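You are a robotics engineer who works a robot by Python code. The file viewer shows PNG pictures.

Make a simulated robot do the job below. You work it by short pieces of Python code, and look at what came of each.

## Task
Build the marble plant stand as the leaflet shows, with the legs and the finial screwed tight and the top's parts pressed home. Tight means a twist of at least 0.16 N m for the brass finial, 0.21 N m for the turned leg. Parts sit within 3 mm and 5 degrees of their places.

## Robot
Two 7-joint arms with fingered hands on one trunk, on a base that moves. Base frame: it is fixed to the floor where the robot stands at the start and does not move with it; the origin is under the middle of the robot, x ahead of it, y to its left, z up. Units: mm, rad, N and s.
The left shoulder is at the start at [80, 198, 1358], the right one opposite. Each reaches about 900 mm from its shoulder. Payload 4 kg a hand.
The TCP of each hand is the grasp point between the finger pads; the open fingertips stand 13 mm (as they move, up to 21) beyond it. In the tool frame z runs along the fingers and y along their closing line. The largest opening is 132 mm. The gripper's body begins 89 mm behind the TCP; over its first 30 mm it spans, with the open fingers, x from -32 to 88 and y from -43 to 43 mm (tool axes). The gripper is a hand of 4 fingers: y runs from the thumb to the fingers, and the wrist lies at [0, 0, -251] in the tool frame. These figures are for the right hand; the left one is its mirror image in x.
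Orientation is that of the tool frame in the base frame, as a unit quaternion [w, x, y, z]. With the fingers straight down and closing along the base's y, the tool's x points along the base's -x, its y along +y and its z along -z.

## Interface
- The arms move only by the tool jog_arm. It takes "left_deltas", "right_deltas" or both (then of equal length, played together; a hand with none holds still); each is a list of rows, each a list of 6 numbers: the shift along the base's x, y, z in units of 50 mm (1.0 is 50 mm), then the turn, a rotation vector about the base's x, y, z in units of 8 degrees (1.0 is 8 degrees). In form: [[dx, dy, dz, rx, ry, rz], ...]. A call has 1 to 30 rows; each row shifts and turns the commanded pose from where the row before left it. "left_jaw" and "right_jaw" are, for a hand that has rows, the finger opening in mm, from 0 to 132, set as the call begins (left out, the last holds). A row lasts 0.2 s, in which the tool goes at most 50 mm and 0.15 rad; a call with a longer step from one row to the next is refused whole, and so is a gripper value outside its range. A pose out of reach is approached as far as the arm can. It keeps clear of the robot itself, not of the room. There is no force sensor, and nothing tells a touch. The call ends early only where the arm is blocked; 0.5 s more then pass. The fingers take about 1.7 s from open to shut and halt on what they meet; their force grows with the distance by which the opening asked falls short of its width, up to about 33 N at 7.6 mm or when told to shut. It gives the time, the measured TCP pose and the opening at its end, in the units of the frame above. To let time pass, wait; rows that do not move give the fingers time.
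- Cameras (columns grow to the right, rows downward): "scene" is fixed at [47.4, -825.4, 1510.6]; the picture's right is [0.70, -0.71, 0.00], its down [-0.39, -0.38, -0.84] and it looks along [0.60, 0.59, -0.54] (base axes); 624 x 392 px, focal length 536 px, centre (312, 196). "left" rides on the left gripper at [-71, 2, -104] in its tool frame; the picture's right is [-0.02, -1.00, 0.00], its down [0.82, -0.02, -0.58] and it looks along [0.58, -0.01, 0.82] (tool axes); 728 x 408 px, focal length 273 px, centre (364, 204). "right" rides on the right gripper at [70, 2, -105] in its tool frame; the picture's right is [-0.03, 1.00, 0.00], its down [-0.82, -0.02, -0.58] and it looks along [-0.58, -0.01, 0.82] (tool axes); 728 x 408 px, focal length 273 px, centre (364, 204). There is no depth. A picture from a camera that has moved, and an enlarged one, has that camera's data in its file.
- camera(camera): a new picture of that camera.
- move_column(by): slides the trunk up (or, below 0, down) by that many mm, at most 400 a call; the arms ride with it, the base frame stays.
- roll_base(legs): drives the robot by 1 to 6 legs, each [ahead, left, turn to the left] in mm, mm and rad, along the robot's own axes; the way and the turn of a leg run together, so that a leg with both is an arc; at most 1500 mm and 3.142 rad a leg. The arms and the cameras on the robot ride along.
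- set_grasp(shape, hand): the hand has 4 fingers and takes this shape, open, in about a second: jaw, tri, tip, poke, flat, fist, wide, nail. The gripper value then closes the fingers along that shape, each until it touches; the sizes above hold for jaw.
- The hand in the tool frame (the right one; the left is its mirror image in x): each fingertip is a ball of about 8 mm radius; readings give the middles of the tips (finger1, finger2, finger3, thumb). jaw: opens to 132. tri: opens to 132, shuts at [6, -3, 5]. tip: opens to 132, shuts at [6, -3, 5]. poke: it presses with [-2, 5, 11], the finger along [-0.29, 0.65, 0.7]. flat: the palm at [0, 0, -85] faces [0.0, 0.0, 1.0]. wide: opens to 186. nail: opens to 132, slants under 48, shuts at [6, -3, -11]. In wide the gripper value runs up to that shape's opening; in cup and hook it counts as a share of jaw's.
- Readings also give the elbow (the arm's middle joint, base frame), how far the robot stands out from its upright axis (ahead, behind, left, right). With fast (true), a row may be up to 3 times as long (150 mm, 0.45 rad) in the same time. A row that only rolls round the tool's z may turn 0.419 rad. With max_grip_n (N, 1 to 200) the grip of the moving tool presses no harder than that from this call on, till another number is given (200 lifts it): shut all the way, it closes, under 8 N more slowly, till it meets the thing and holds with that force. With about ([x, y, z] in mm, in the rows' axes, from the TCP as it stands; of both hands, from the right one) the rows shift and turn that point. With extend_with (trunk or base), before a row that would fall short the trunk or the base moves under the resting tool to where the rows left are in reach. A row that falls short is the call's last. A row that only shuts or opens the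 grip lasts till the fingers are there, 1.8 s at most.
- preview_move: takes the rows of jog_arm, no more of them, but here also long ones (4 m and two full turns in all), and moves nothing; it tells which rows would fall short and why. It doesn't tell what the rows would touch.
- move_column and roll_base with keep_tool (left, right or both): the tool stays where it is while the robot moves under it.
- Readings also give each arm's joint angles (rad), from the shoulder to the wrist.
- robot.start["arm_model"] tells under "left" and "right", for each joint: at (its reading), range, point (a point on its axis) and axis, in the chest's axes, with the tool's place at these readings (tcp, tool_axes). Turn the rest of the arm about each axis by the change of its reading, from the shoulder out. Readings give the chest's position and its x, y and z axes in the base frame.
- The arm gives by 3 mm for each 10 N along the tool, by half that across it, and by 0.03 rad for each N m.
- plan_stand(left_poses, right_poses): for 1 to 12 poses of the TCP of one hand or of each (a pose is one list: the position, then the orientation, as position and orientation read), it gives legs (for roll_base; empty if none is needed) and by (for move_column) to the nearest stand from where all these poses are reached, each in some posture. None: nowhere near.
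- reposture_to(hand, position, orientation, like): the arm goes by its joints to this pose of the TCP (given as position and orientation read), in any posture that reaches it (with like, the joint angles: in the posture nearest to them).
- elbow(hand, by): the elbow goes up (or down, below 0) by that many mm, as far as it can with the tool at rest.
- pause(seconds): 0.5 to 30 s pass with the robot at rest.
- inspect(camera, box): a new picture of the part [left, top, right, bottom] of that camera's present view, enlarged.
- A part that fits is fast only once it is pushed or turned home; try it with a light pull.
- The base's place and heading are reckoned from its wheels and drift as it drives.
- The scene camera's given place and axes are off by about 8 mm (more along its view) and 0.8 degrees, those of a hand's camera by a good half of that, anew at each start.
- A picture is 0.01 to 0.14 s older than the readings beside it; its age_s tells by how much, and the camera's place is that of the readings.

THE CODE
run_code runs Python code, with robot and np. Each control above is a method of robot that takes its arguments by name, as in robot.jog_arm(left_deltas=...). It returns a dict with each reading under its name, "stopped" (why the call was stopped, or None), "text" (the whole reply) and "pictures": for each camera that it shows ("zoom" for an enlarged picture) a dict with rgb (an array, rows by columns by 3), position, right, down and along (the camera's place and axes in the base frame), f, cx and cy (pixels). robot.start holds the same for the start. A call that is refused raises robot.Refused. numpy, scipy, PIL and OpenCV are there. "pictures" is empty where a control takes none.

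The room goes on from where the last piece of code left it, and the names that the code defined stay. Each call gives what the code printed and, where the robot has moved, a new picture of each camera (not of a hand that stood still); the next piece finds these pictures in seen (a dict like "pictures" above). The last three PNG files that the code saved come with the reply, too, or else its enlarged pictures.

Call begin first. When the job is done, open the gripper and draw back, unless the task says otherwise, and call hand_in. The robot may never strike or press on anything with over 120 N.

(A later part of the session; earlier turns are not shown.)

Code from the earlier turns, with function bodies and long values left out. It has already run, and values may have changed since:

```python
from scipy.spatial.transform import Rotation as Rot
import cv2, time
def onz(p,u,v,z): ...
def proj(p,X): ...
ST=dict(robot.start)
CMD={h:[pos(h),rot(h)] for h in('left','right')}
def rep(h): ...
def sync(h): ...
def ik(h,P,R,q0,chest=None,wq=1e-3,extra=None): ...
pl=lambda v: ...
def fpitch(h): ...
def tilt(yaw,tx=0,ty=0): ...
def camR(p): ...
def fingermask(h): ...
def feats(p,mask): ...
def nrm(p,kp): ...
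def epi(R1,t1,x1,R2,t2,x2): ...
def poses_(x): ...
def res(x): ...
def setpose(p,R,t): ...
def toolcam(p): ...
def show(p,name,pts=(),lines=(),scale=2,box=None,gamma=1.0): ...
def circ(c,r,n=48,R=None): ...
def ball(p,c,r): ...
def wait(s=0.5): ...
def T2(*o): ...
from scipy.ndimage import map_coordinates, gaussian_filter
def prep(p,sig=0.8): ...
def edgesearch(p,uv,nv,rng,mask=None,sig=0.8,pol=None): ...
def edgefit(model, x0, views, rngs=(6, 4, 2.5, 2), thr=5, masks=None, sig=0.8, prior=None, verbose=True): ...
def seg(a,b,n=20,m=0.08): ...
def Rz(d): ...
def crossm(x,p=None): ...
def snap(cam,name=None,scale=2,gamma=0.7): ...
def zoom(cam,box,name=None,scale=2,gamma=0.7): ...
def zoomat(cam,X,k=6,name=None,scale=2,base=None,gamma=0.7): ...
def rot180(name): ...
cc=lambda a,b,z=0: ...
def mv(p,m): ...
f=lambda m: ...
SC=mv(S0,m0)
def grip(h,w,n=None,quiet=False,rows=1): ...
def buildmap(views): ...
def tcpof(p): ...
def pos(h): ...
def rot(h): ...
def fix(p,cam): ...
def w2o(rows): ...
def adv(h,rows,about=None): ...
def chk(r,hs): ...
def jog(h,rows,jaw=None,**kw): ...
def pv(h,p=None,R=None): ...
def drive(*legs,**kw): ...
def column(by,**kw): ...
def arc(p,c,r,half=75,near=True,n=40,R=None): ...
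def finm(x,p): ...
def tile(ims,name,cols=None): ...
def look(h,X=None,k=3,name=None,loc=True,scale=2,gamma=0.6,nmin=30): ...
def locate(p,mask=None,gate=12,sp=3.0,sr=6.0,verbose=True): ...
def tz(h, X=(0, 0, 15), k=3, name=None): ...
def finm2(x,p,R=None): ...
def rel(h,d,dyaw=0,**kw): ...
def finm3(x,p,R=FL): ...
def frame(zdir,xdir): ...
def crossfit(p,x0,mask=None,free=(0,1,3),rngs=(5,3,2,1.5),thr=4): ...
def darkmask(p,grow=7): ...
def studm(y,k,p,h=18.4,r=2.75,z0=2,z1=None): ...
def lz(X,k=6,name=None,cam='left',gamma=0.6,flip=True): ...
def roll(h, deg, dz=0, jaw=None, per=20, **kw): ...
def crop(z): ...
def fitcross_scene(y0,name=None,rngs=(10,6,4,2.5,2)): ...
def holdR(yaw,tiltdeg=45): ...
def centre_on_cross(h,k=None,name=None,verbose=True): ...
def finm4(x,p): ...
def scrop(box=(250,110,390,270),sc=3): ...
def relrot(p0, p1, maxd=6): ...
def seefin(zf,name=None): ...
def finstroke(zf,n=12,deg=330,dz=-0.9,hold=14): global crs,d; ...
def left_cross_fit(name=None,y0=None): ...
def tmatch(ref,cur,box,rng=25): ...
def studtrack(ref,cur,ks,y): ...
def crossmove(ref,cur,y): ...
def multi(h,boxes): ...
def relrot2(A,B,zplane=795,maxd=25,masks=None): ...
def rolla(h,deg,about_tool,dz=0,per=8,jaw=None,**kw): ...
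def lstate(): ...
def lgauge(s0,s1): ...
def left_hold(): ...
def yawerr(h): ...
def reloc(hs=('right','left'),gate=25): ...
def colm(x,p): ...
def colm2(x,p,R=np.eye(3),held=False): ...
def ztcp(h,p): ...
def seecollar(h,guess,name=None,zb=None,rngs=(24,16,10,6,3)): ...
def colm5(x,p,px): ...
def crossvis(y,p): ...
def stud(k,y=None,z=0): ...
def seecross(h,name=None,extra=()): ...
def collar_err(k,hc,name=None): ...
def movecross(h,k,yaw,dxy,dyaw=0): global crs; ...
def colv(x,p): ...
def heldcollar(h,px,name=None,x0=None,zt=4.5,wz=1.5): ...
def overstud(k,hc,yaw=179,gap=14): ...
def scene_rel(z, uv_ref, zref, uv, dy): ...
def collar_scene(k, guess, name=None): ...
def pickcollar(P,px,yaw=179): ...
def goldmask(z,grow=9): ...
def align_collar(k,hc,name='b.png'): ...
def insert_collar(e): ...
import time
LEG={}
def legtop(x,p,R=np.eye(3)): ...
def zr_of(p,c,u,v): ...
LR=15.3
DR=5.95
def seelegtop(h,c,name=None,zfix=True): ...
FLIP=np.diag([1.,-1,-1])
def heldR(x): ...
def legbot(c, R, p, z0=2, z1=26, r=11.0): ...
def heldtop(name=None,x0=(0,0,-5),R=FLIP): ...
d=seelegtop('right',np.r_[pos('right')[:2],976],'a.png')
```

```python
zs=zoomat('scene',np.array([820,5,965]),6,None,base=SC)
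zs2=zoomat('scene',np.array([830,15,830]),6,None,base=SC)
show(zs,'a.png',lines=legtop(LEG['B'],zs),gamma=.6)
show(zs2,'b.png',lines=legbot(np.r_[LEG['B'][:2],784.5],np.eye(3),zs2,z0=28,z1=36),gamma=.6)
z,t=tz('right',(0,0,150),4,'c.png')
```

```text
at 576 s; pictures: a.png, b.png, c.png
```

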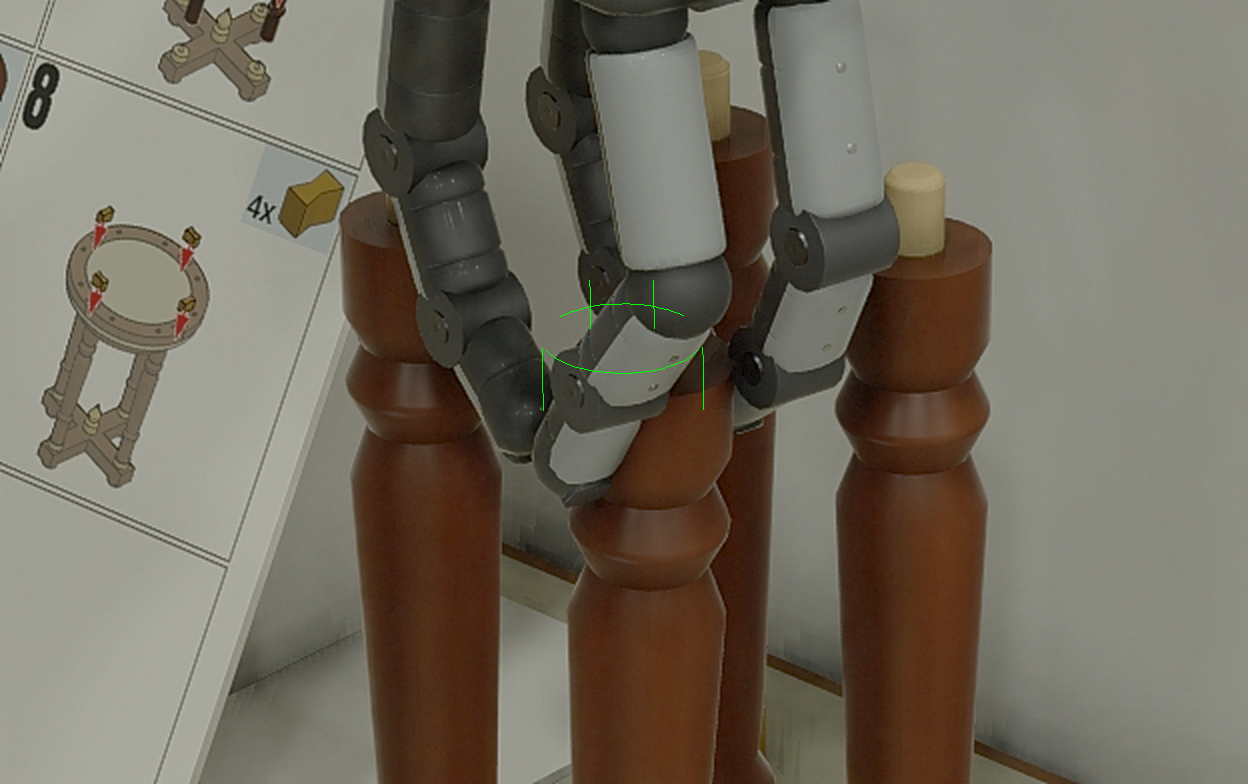

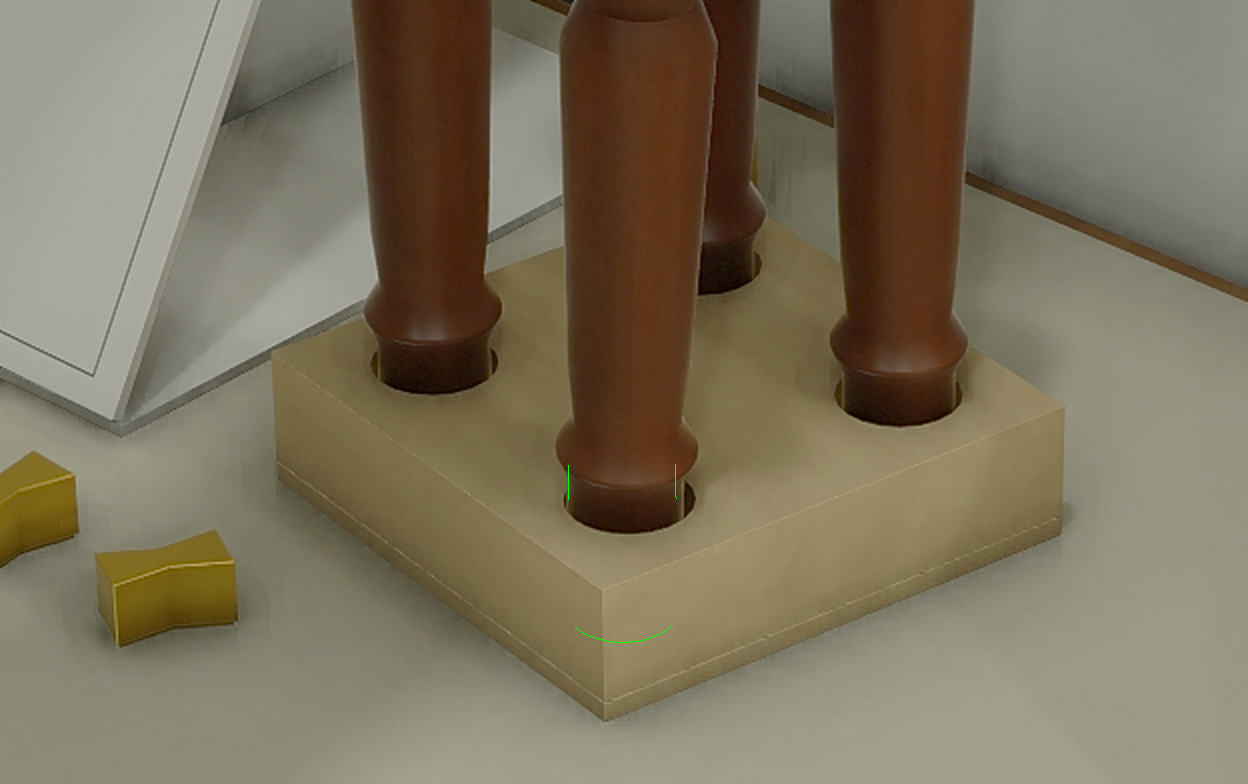

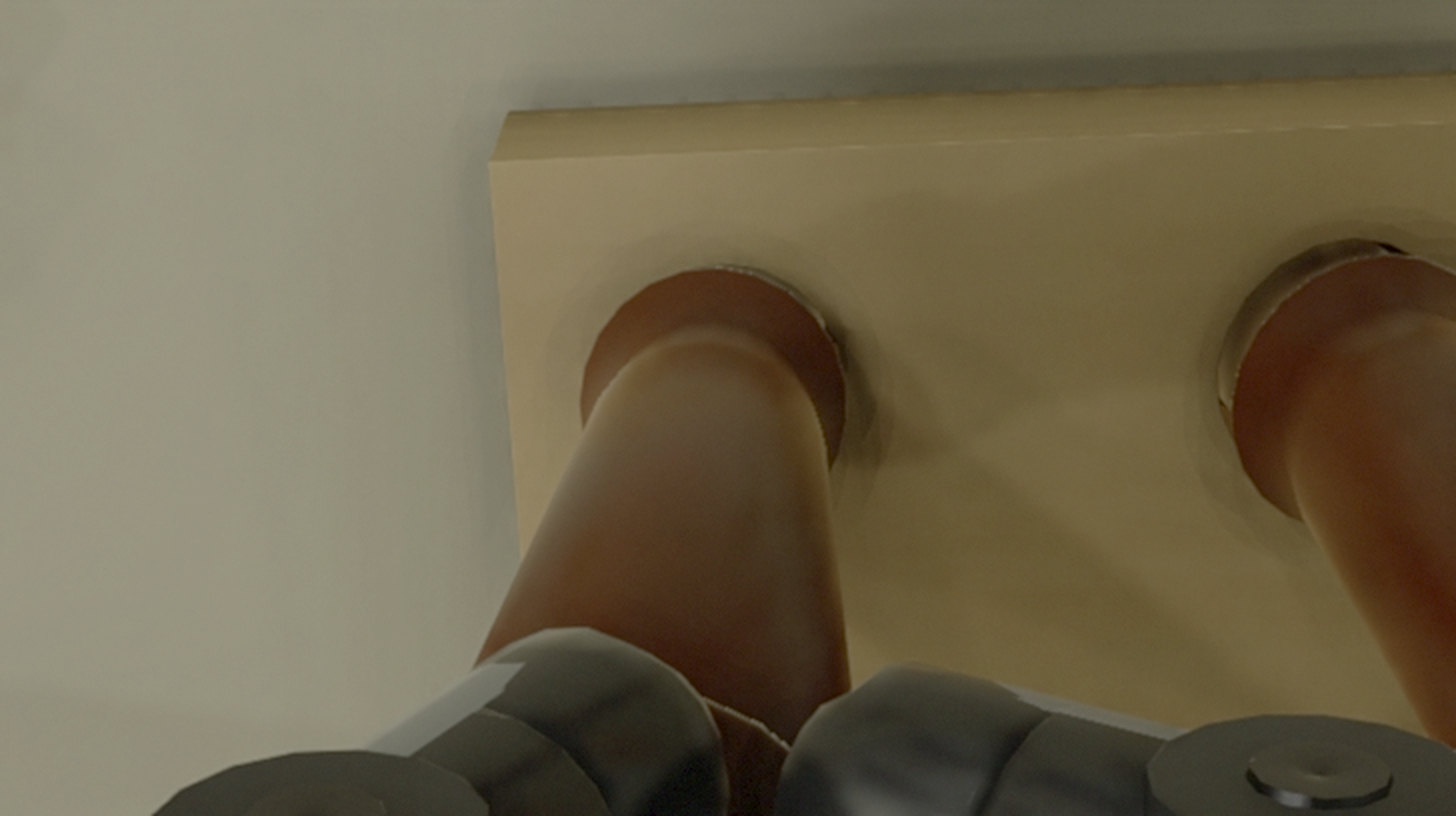

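```python
grip('right',30);wait(.5);grip('right',48);wait(2)
rel('right',[0,0,28],step=8,quiet=True)
d=seelegtop('right',np.r_[LEG['B'][:2]-[2,0],976],'a.png');print(d)
zs=zoomat('scene',np.array([820,5,965]),6,None,base=SC)
show(zs,'b.png',lines=legtop(LEG['B'],zs),gamma=.6)
```

```text
right w 27.2 [[18.4, 16.0, 3.1], [-17.7, 16.2, 2.7], [-18.1, -17.8, 3.9], [18.7, -20.4, 3.7]]
right w 48.7 [[17.9, 29.9, 5.7], [-17.9, 29.1, 4.9], [-18.3, -32.5, 4.6], [19.3, -31.3, 4.4]]
fit [862.37  -0.59 884.68] n 65 med 0.46
[  43.     -3.44 -107.3 ]
at 582 s; pictures: scene, right, a.png, b.png
```

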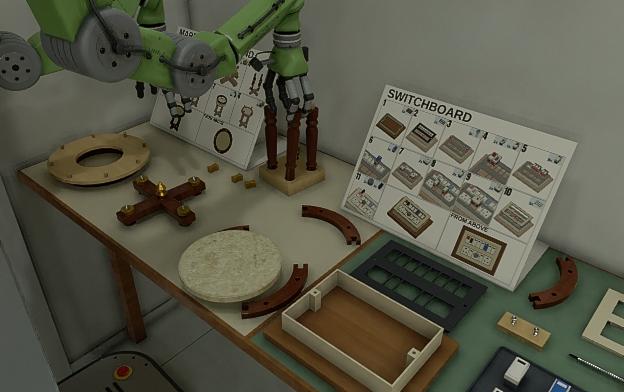

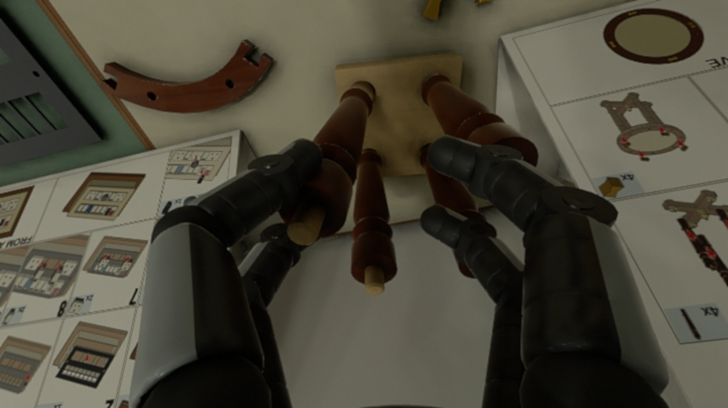

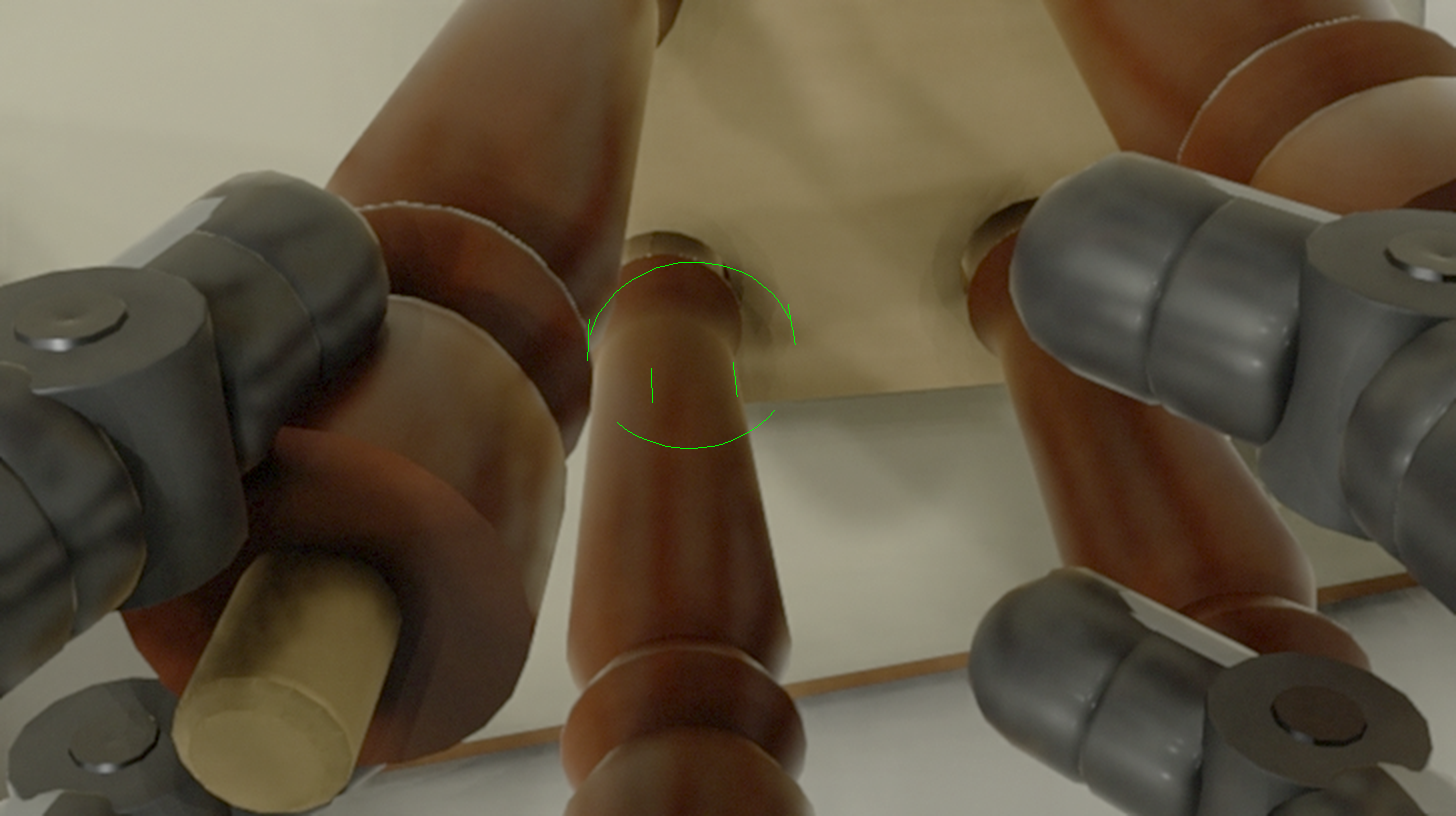

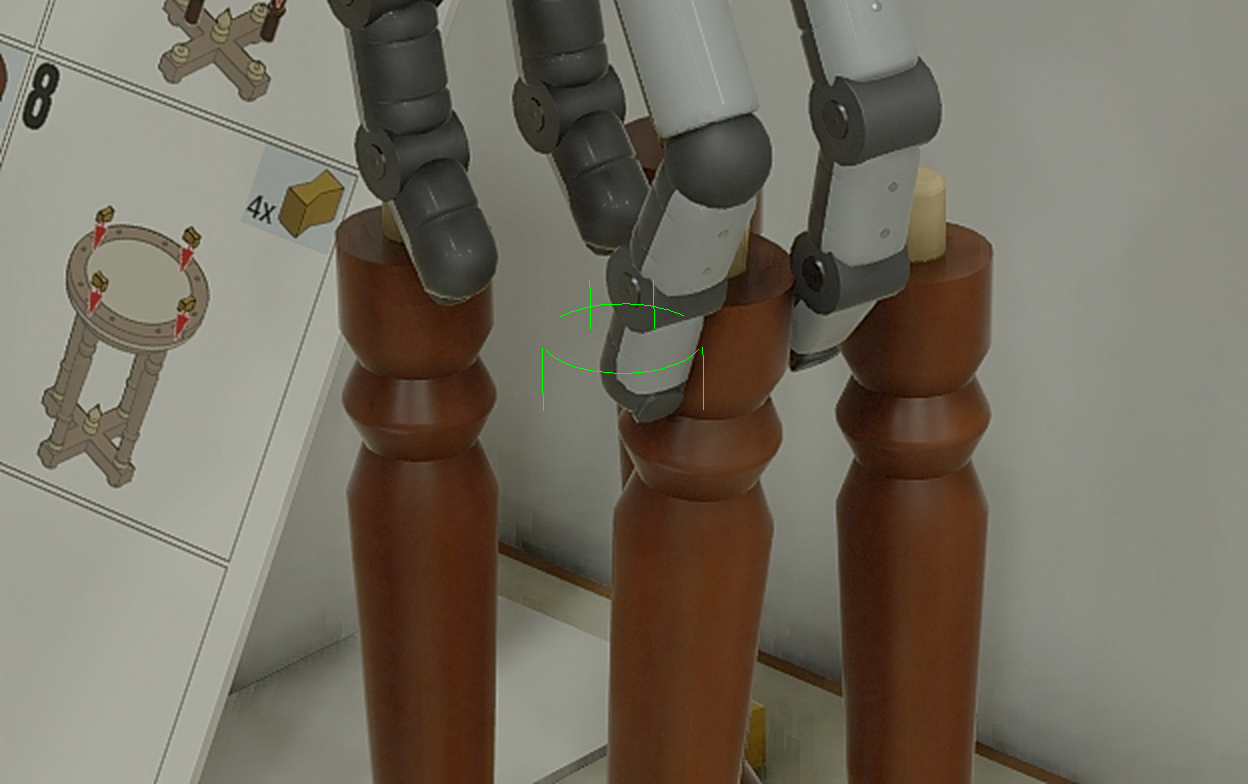

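```python
zs2=zoomat('scene',np.array([830,15,830]),6,None,base=SC)
show(zs2,'b.png',lines=legbot(np.r_[LEG['B'][:2],784.5],np.eye(3),zs2,z0=28,z1=36),gamma=.6)
z,t=tz('right',(0,0,190),4,'c.png')
rep('right');print(ST['right_fingertips'])
```

```text
right pos [820.01   3.49 990.4 ] err [-1.03  0.94  0.09] rerr [ 0.22 -0.13 -0.07] w 46.5 q [-0.18  0.24  0.64  1.    2.24  2.4   0.98]
[[18.2, 31.1, 5.6], [-18.0, 30.4, 5.3], [-18.0, -31.0, 5.2], [19.7, -30.7, 5.5]]
at 582 s; pictures: b.png, c.png
```

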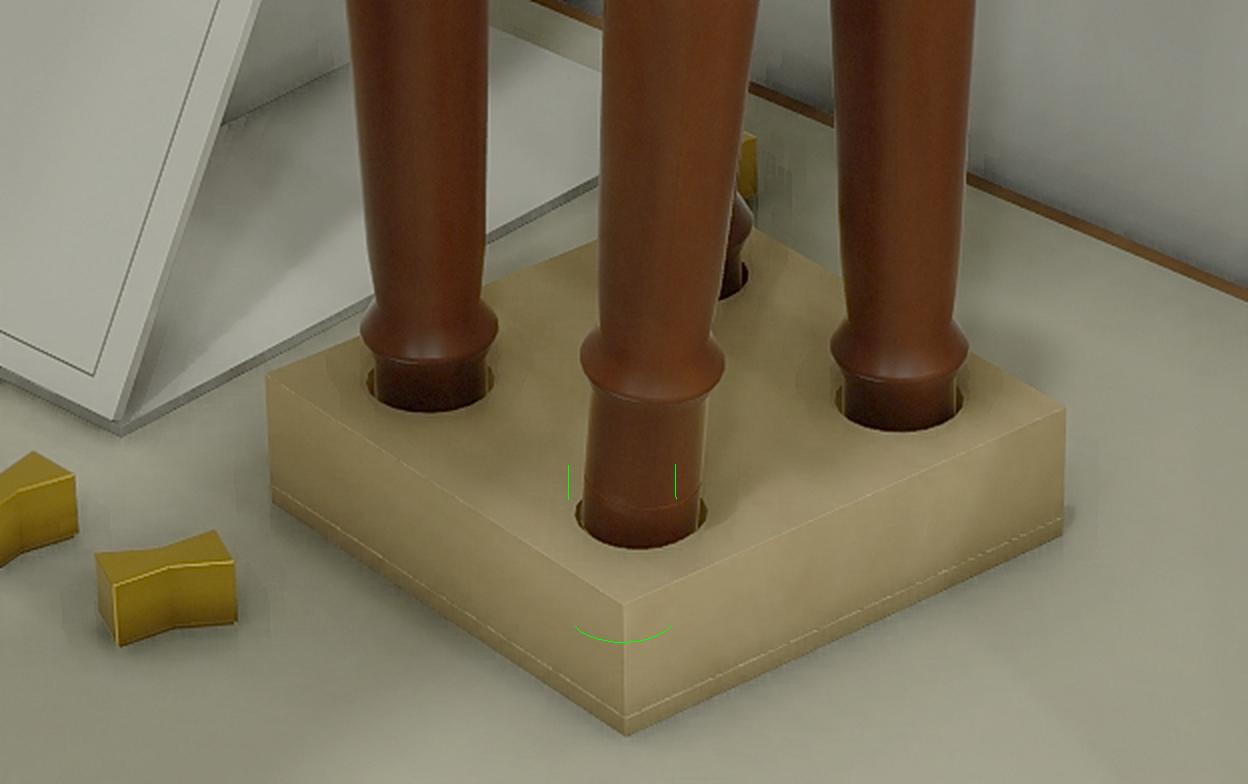

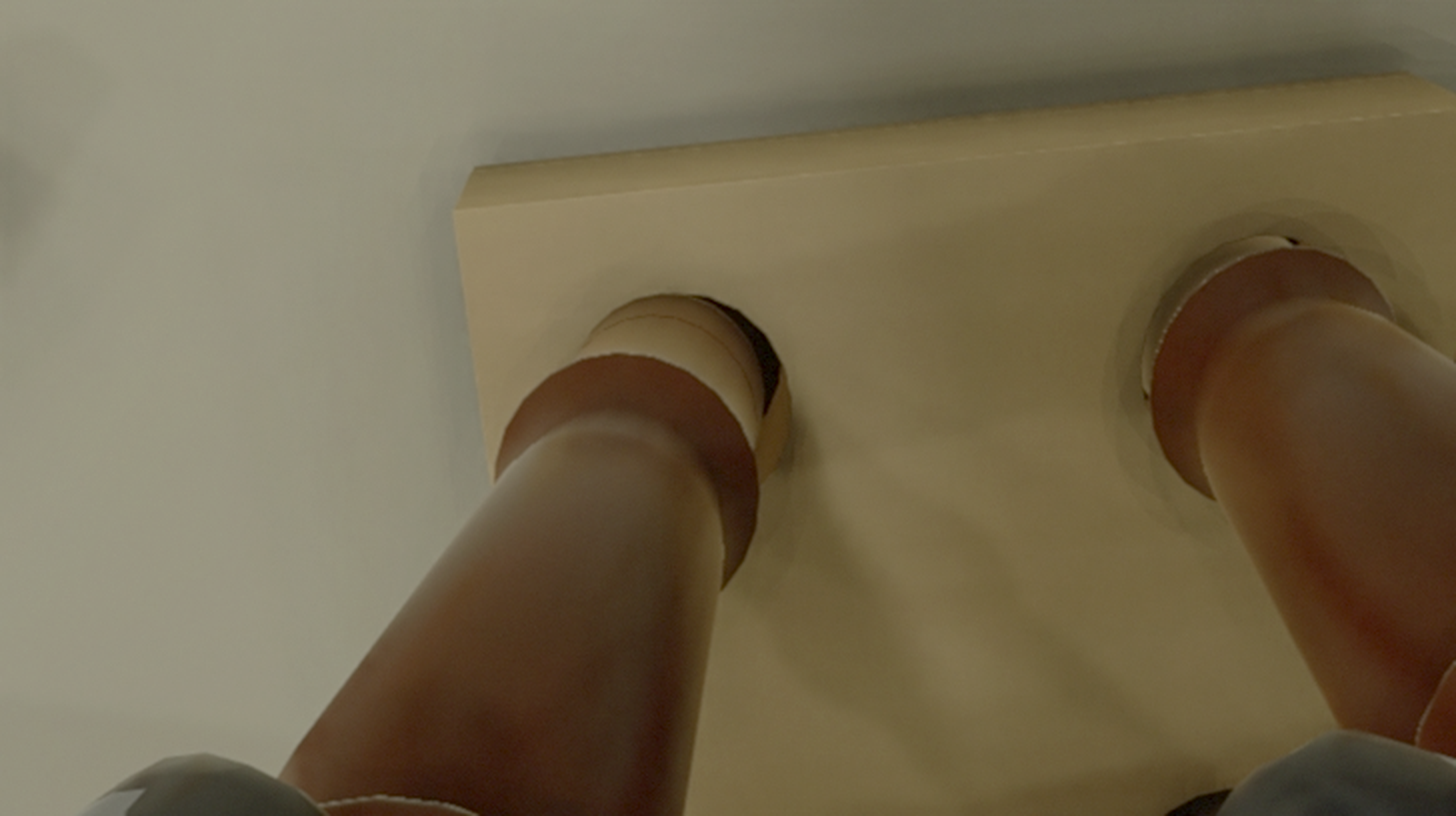

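```python
hB=onz(zs2,641/2,512/2,813);hA=onz(zs2,430/2,381/2,813);hD=onz(zs2,900/2,399/2,813);print(hB,hA,hD)
grip('right',18,quiet=True);wait(1)
z,t=tz('right',(0,-10,-5),3.5,'a.png')
ty=CMD['right'][1].apply([0,1,0]);tgt=hB+ty*11+[-2,0,0];print(tgt,pos('right'))
rel('right',np.r_[(tgt-pos('right'))[:2],0],step=3,quiet=True)
rel('right',[0,0,-20],step=3,quiet=True);print(ST['right_fingertips'])
z,t=tz('right',(0,-10,-5),3.5,'b.png')
zs2=zoomat('scene',np.array([830,15,830]),6,'c.png',base=SC);rep('right')
```

```text
[818.93  -1.29 813.  ] [823.3   67.66 813.  ] [889.08  -6.63 813.  ]
[818.46   9.61 813.  ] [818.91   3.99 992.6 ]
[[17.6, 17.2, 4.6], [-18.1, 17.1, 5.2], [-18.1, -17.5, 5.7], [19.0, -15.8, 5.1]]
right pos [819.91   7.49 971.1 ] err [-0.68 -0.68  0.79] rerr [ 0.11 -0.12  0.06] w 19.3 q [-0.18  0.27  0.57  1.    2.29  2.32  1.04]
at 587 s; pictures: scene, right, a.png, b.png, c.png
```

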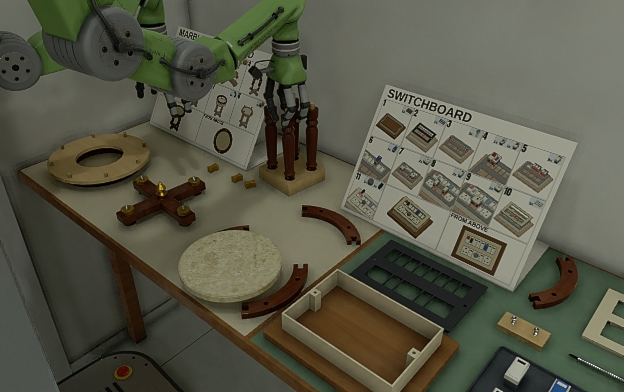

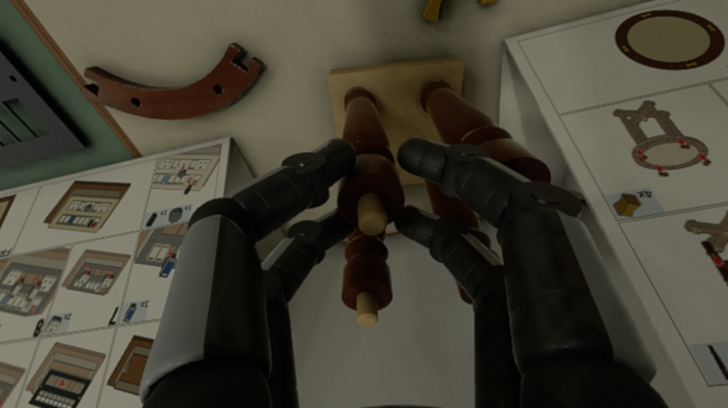

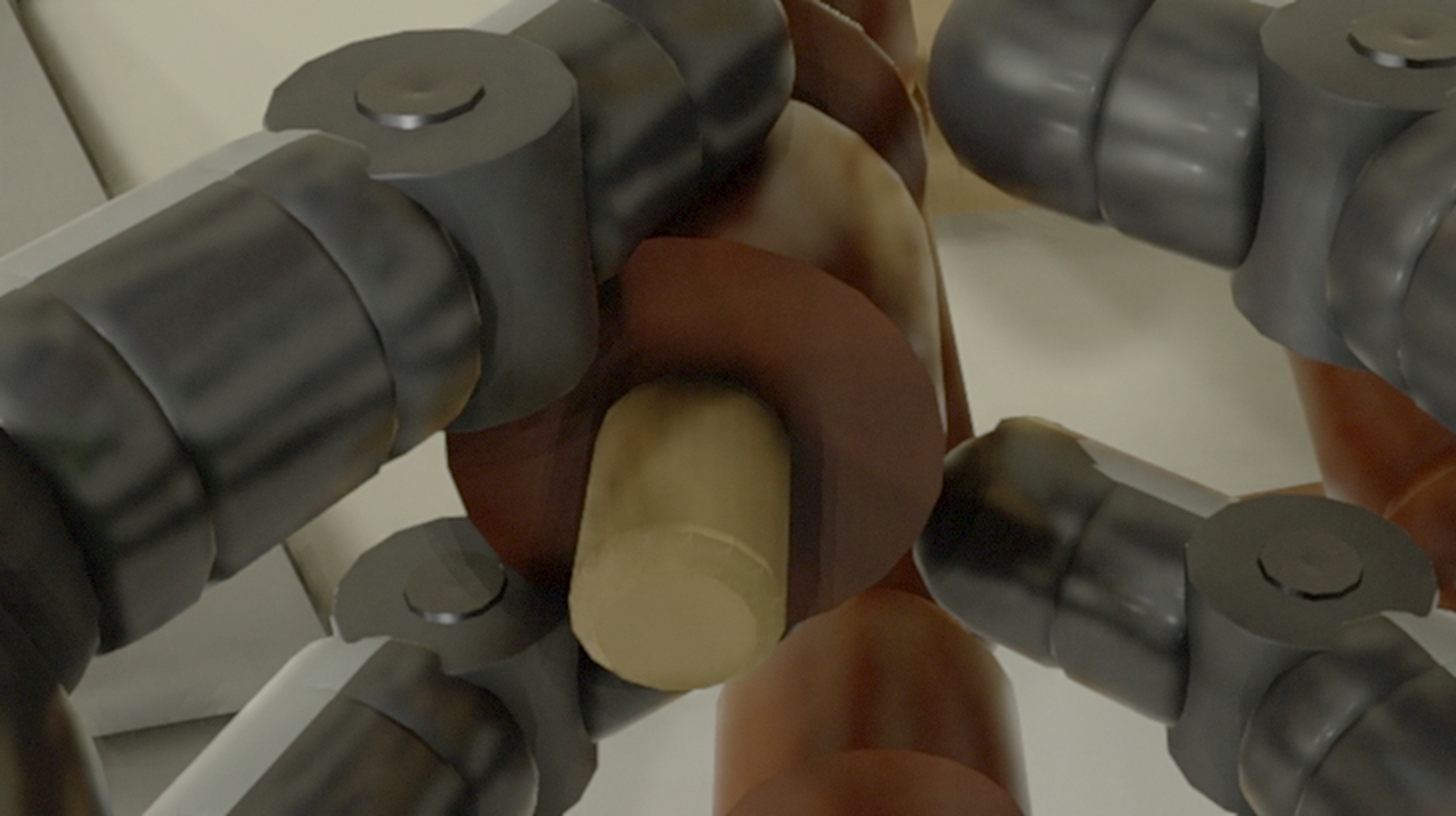

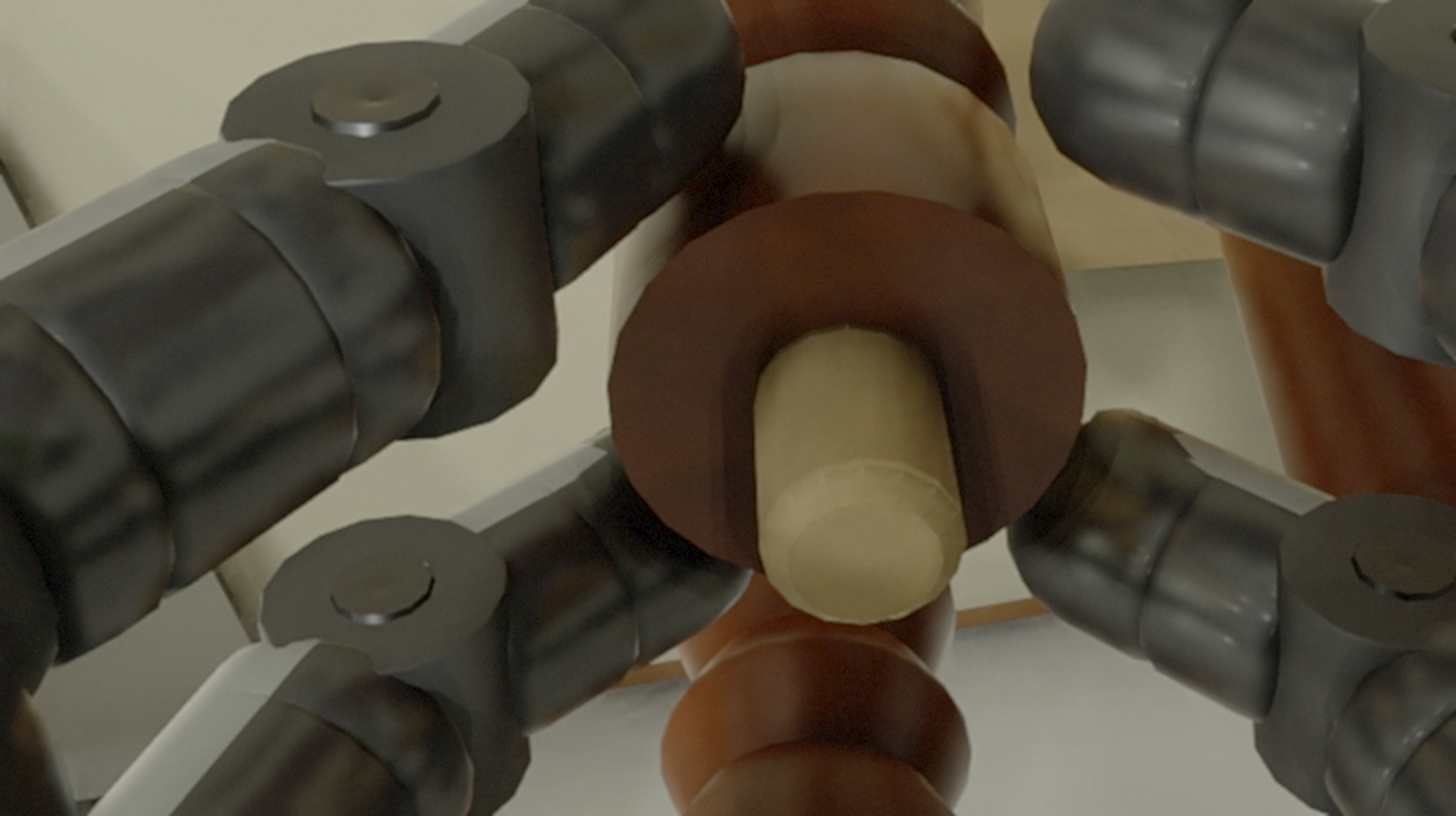

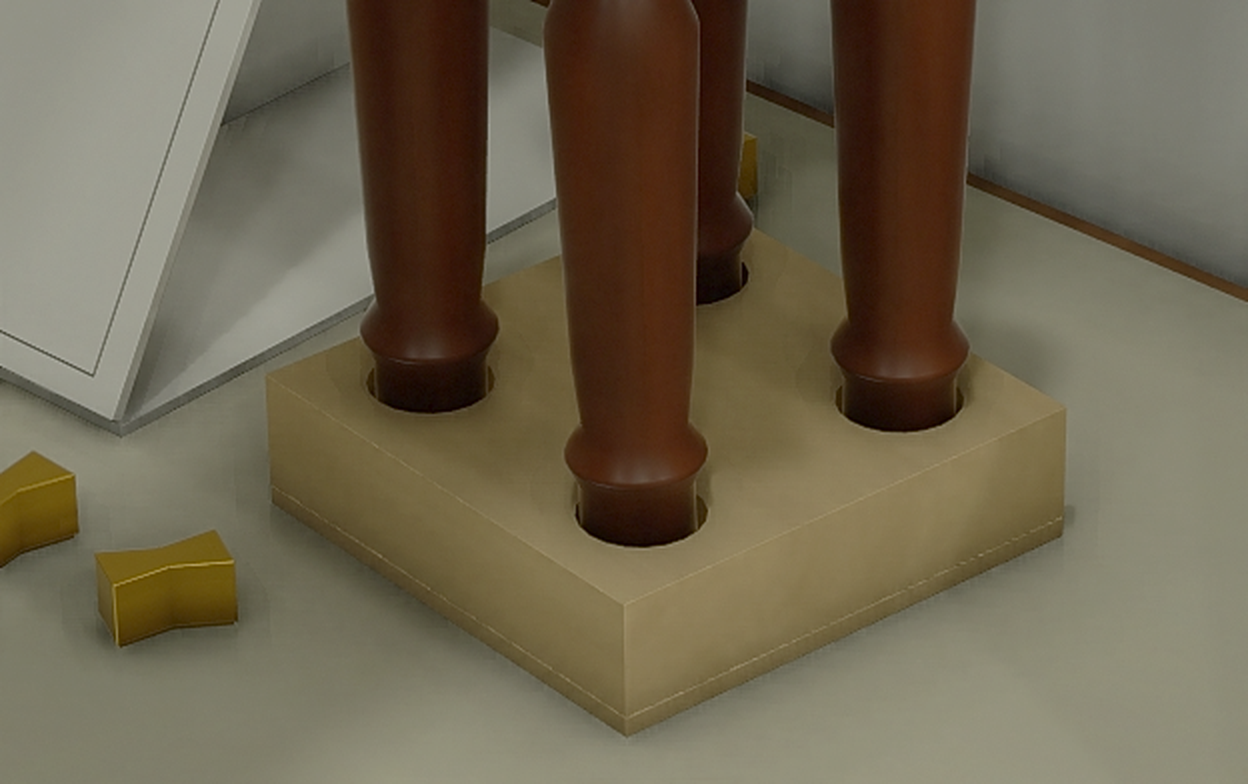

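```python
rel('right',[-1,-8,0],step=2,quiet=True)
grip('right',46);wait(1.5)
z,t=tz('right',(0,0,-5),3.5,None)
rel('right',[0,0,4],quiet=True)
z,t=tz('right',(0,0,-5),3.5,'a.png')
```

```text
right w 46.4 [[18.4, 30.2, 5.5], [-17.7, 30.2, 5.5], [-18.4, -30.9, 5.1], [19.3, -31.0, 4.5]]
at 591 s; pictures: scene, right, a.png
```

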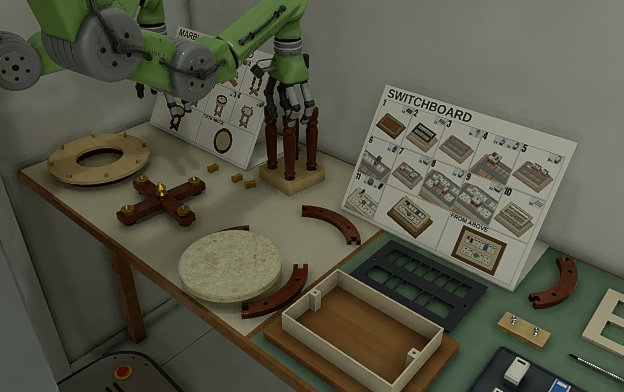

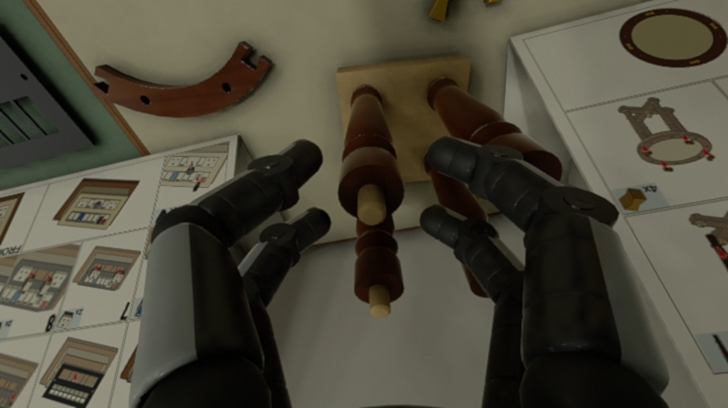

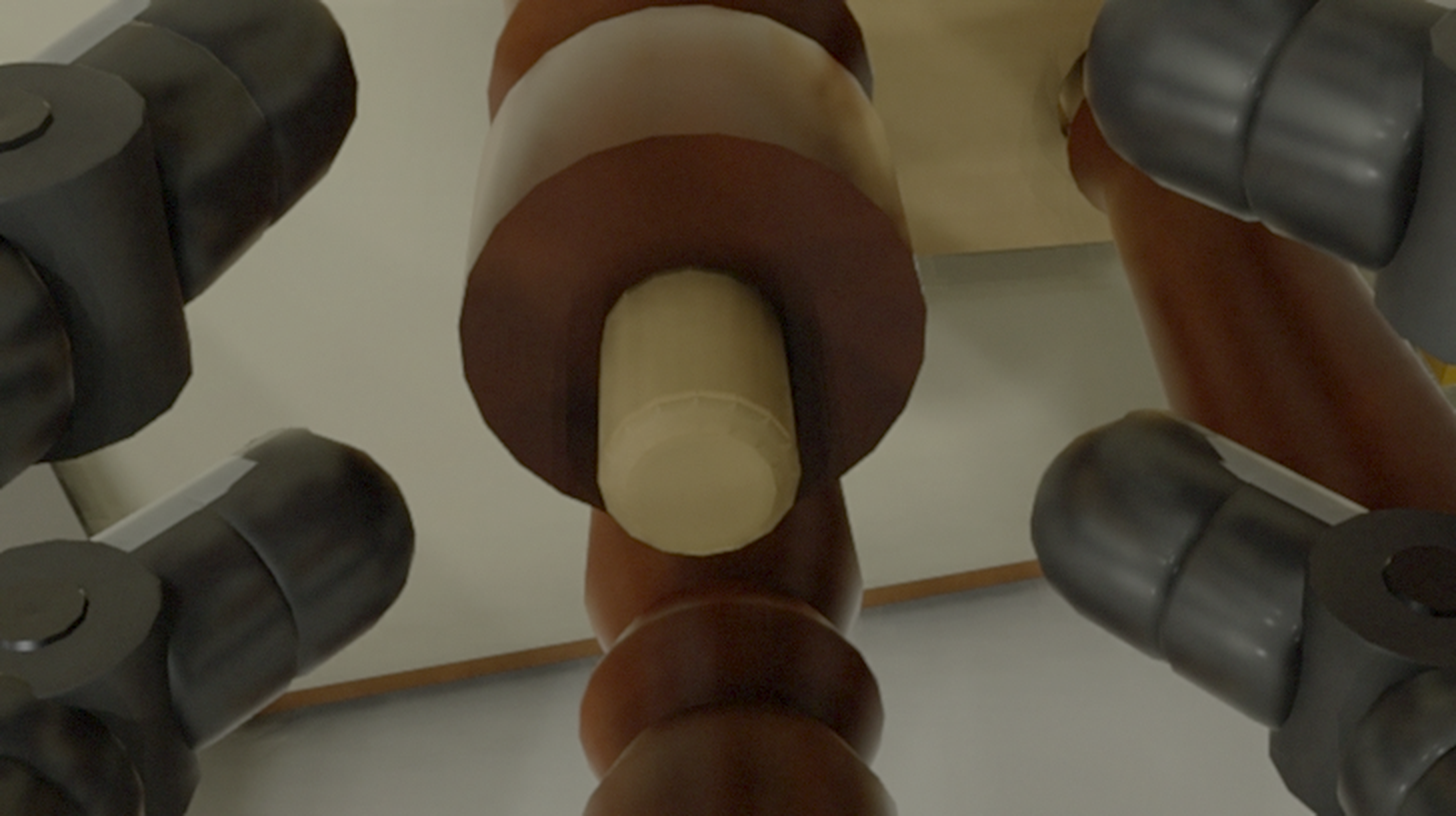

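```python
def legtop2(c,p,R):
    c=np.array(c[:3]);d=c-p['position'];ax=R@[0,0,1];n=np.cross(d,ax);n/=np.linalg.norm(n)
    return [arc(p,c,LR,85,n=30,R=R),arc(p,c,LR,85,near=False,n=30,R=R),arc(p,c,DR,80,n=14,R=R),arc(p,c+14.4*ax,DR,80,near=False,n=16,R=R)]+[seg(c+s*DR*n+2*ax,c+s*DR*n+12*ax,12,0) for s in(-1,1)]
def legtool(x0,name=None,R=FLIP,wz=1.0,h='right'):
    x0=np.array(x0,float);z,t=tz(h,x0,3)
    a=t['rgb'].astype(float);m=((a[...,2]<0.72*a[...,0])&(a[...,1]>0.72*a[...,0])&(a[...,0]>45)).astype(np.uint8)
    m=cv2.morphologyEx(m,cv2.MORPH_OPEN,np.ones((9,9),np.uint8))
    red=((a[...,0]>1.3*a[...,1])&(a[...,0]>12)).astype(np.uint8)
    # coarse search: dowel pixels inside, red on the top face
    best=None;mf=cv2.blur(m.astype(np.float32),(5,5));rf=cv2.blur(red.astype(np.float32),(5,5));ax=R@[0,0,1]
    Pd=np.vstack([circ(ax*zz,4.8,12,R=R) for zz in(1,7,13)]);Pr=np.vstack([arc(t,x0,rr,115,n=16,R=R)-x0 for rr in(8,13.5)]);Po=arc(t,x0,17.5,60,near=False,n=10,R=R)-x0
    def sm(im,P):
        uv=proj(t,P);return map_coordinates(im,[uv[:,1],uv[:,0]],order=0).mean()
    for dx in np.arange(-14,14.1,1):
        for dy in np.arange(-14,14.1,1):
            c=x0+[dx,dy,0];s=sm(mf,c+Pd)+sm(rf,c+Pr)-0.0005*np.hypot(dx,dy)
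            if best is None or s>best[0]:best=(s,c)
    mk=cv2.dilate(cv2.morphologyEx(red|m,cv2.MORPH_OPEN,np.ones((5,5),np.uint8)),np.ones((11,11),np.uint8))
    x=edgefit(lambda x,p:legtop2(x,p,R),best[1],[t],rngs=(12,8,5,3,2),thr=2,masks=[mk],prior=lambda x:[(x[2]-x0[2])*wz])
    if name: show(t,name,lines=legtop2(x,t,R),gamma=.6)
    return x
def tomove(h,xnow,xwant,**kw):
    return rel(h,CMD[h][1].apply(np.array(xnow)-np.array(xwant)),quiet=True,**kw)
x=legtool([0,0,-1],'a.png')
tomove('right',x,[-18,0,-5],step=5);
x=legtool([-18,0,-5],'b.png')
```

```text
fit [ 2.08 -2.12 -0.55] n 92 med 0.24
fit [-19.89  -0.04  -9.22] n 44 med 0.53
at 592 s; pictures: scene, right, a.png, b.png
```

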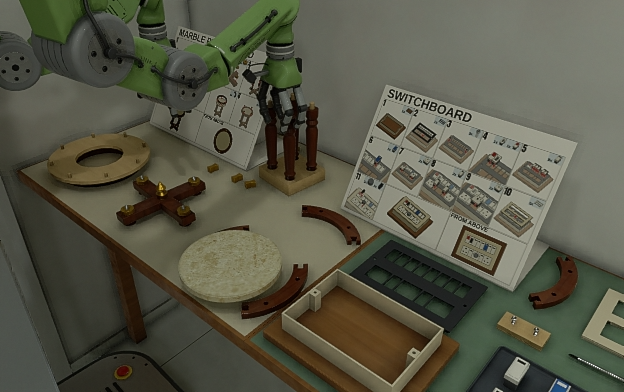

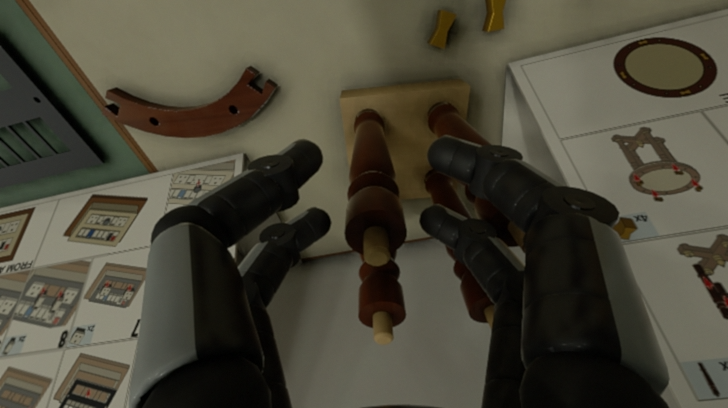

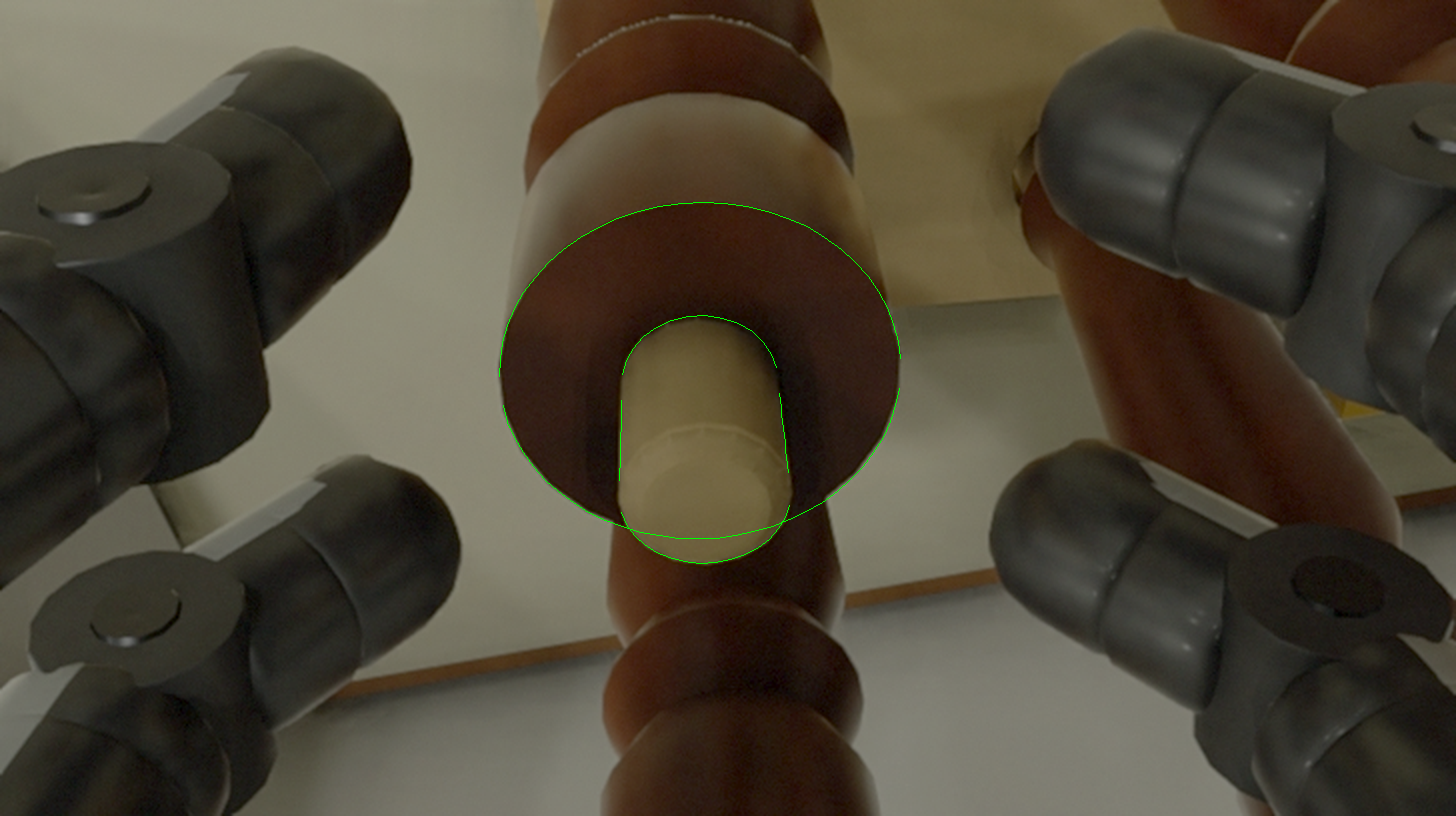

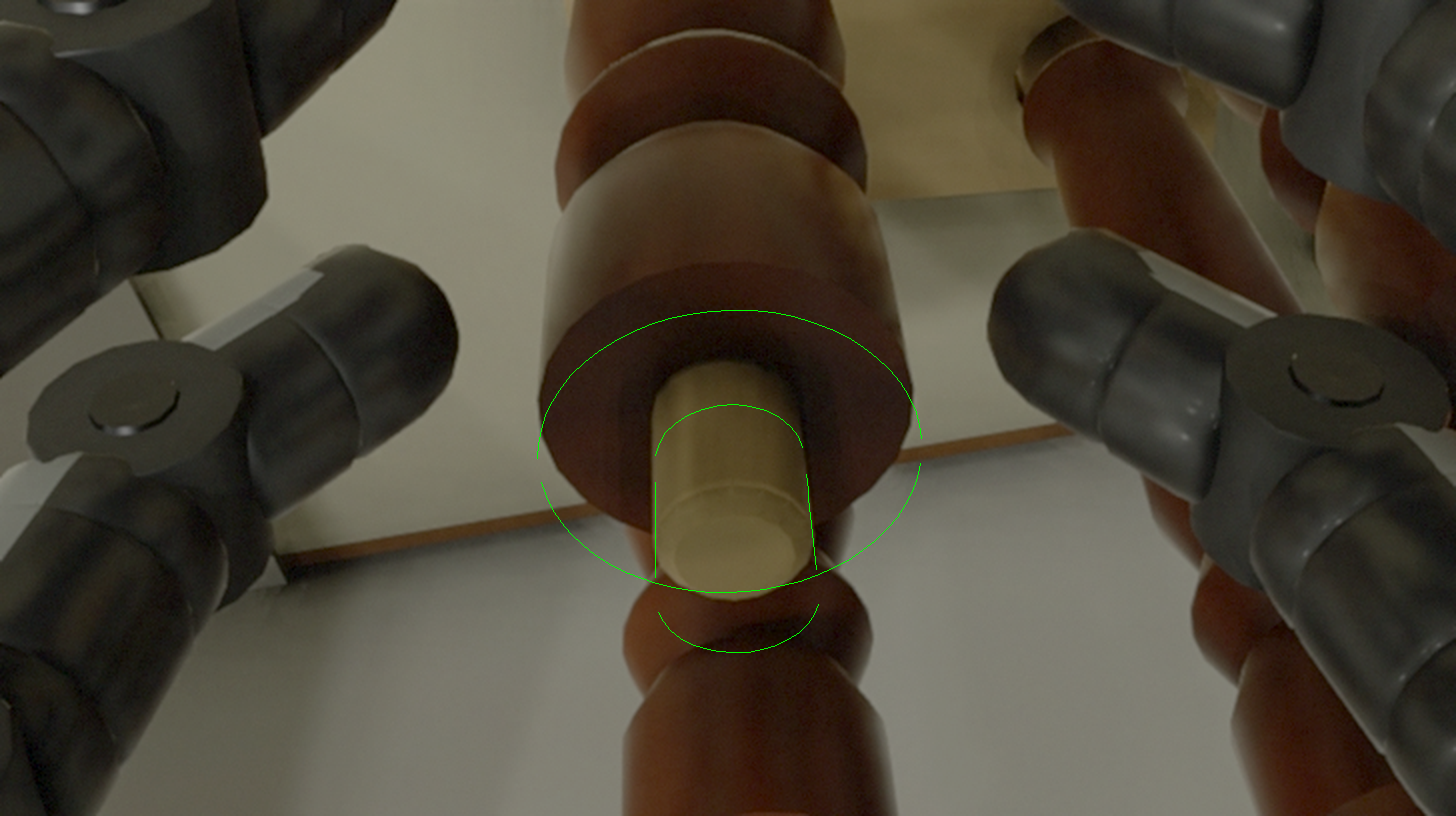

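```python
import itertools
def gradim(p,sig=1.5):
    L=np.log(p['rgb'].astype(np.float32)+6);L=cv2.GaussianBlur(L,(0,0),sig)
    return cv2.Sobel(L,cv2.CV_32F,1,0,ksize=3)/8,cv2.Sobel(L,cv2.CV_32F,0,1,ksize=3)/8
def escore(curves,p,G,cap=0.04):
    U=[];N=[]
    for c in curves:
        uv=proj(p,c);t=np.gradient(uv,axis=0);t/=np.linalg.norm(t,axis=1)[:,None]+1e-9;U.append(uv);N.append(np.c_[-t[:,1],t[:,0]])
    U=np.vstack(U);N=np.vstack(N);H,W=G[0].shape[:2];ok=(U[:,0]>0)&(U[:,0]<W-1)&(U[:,1]>0)&(U[:,1]<H-1)
    i=U[ok,1].astype(int);j=U[ok,0].astype(int);gx=G[0][i,j];gy=G[1][i,j];n=N[ok]
    gn=np.linalg.norm(gx*n[:,:1]+gy*n[:,1:],axis=1);gt=np.linalg.norm(-gx*n[:,1:]+gy*n[:,:1],axis=1)
    return np.clip(gn-1.5*gt,0,cap).sum()/len(U)
def coarse(model,x0,ps,grid,sig=2.5,cap=0.03):
    Gs=[gradim(p,sig) for p in ps];best=(-1,None);x0=np.array(x0,float);ks=list(grid)
    for d in itertools.product(*[grid[k] for k in ks]):
        x=x0.copy();x[ks]+=d;s=sum(escore(model(x,p),p,G,cap) for p,G in zip(ps,Gs))
        if s>best[0]:best=(s,x)
    return best[1]
def rg(a,s): return np.arange(-a,a+1e-6,s)
def legtool(x0,name=None,R=FLIP,wz=1.0,h='right',rng=7):
    x0=np.array(x0,float);z,t=tz(h,x0,3);m=lambda x,p:legtop2(x,p,R)
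    x=coarse(m,x0,[t],{0:rg(rng,.5),1:rg(rng,.5)})
    x=edgefit(m,x,[t],rngs=(5,3,2),thr=1.5,prior=lambda x:[(x[2]-x0[2])*wz])
    if name: show(t,name,lines=m(x,t),gamma=.6)
    return x
t0=time.time();x=legtool([-18,0,-5],'b.png');print(time.time()-t0)
```

```text
fit [-18.53  -0.2   -5.  ] n 105 med 0.32
2.0310163497924805
at 592 s; pictures: b.png
```

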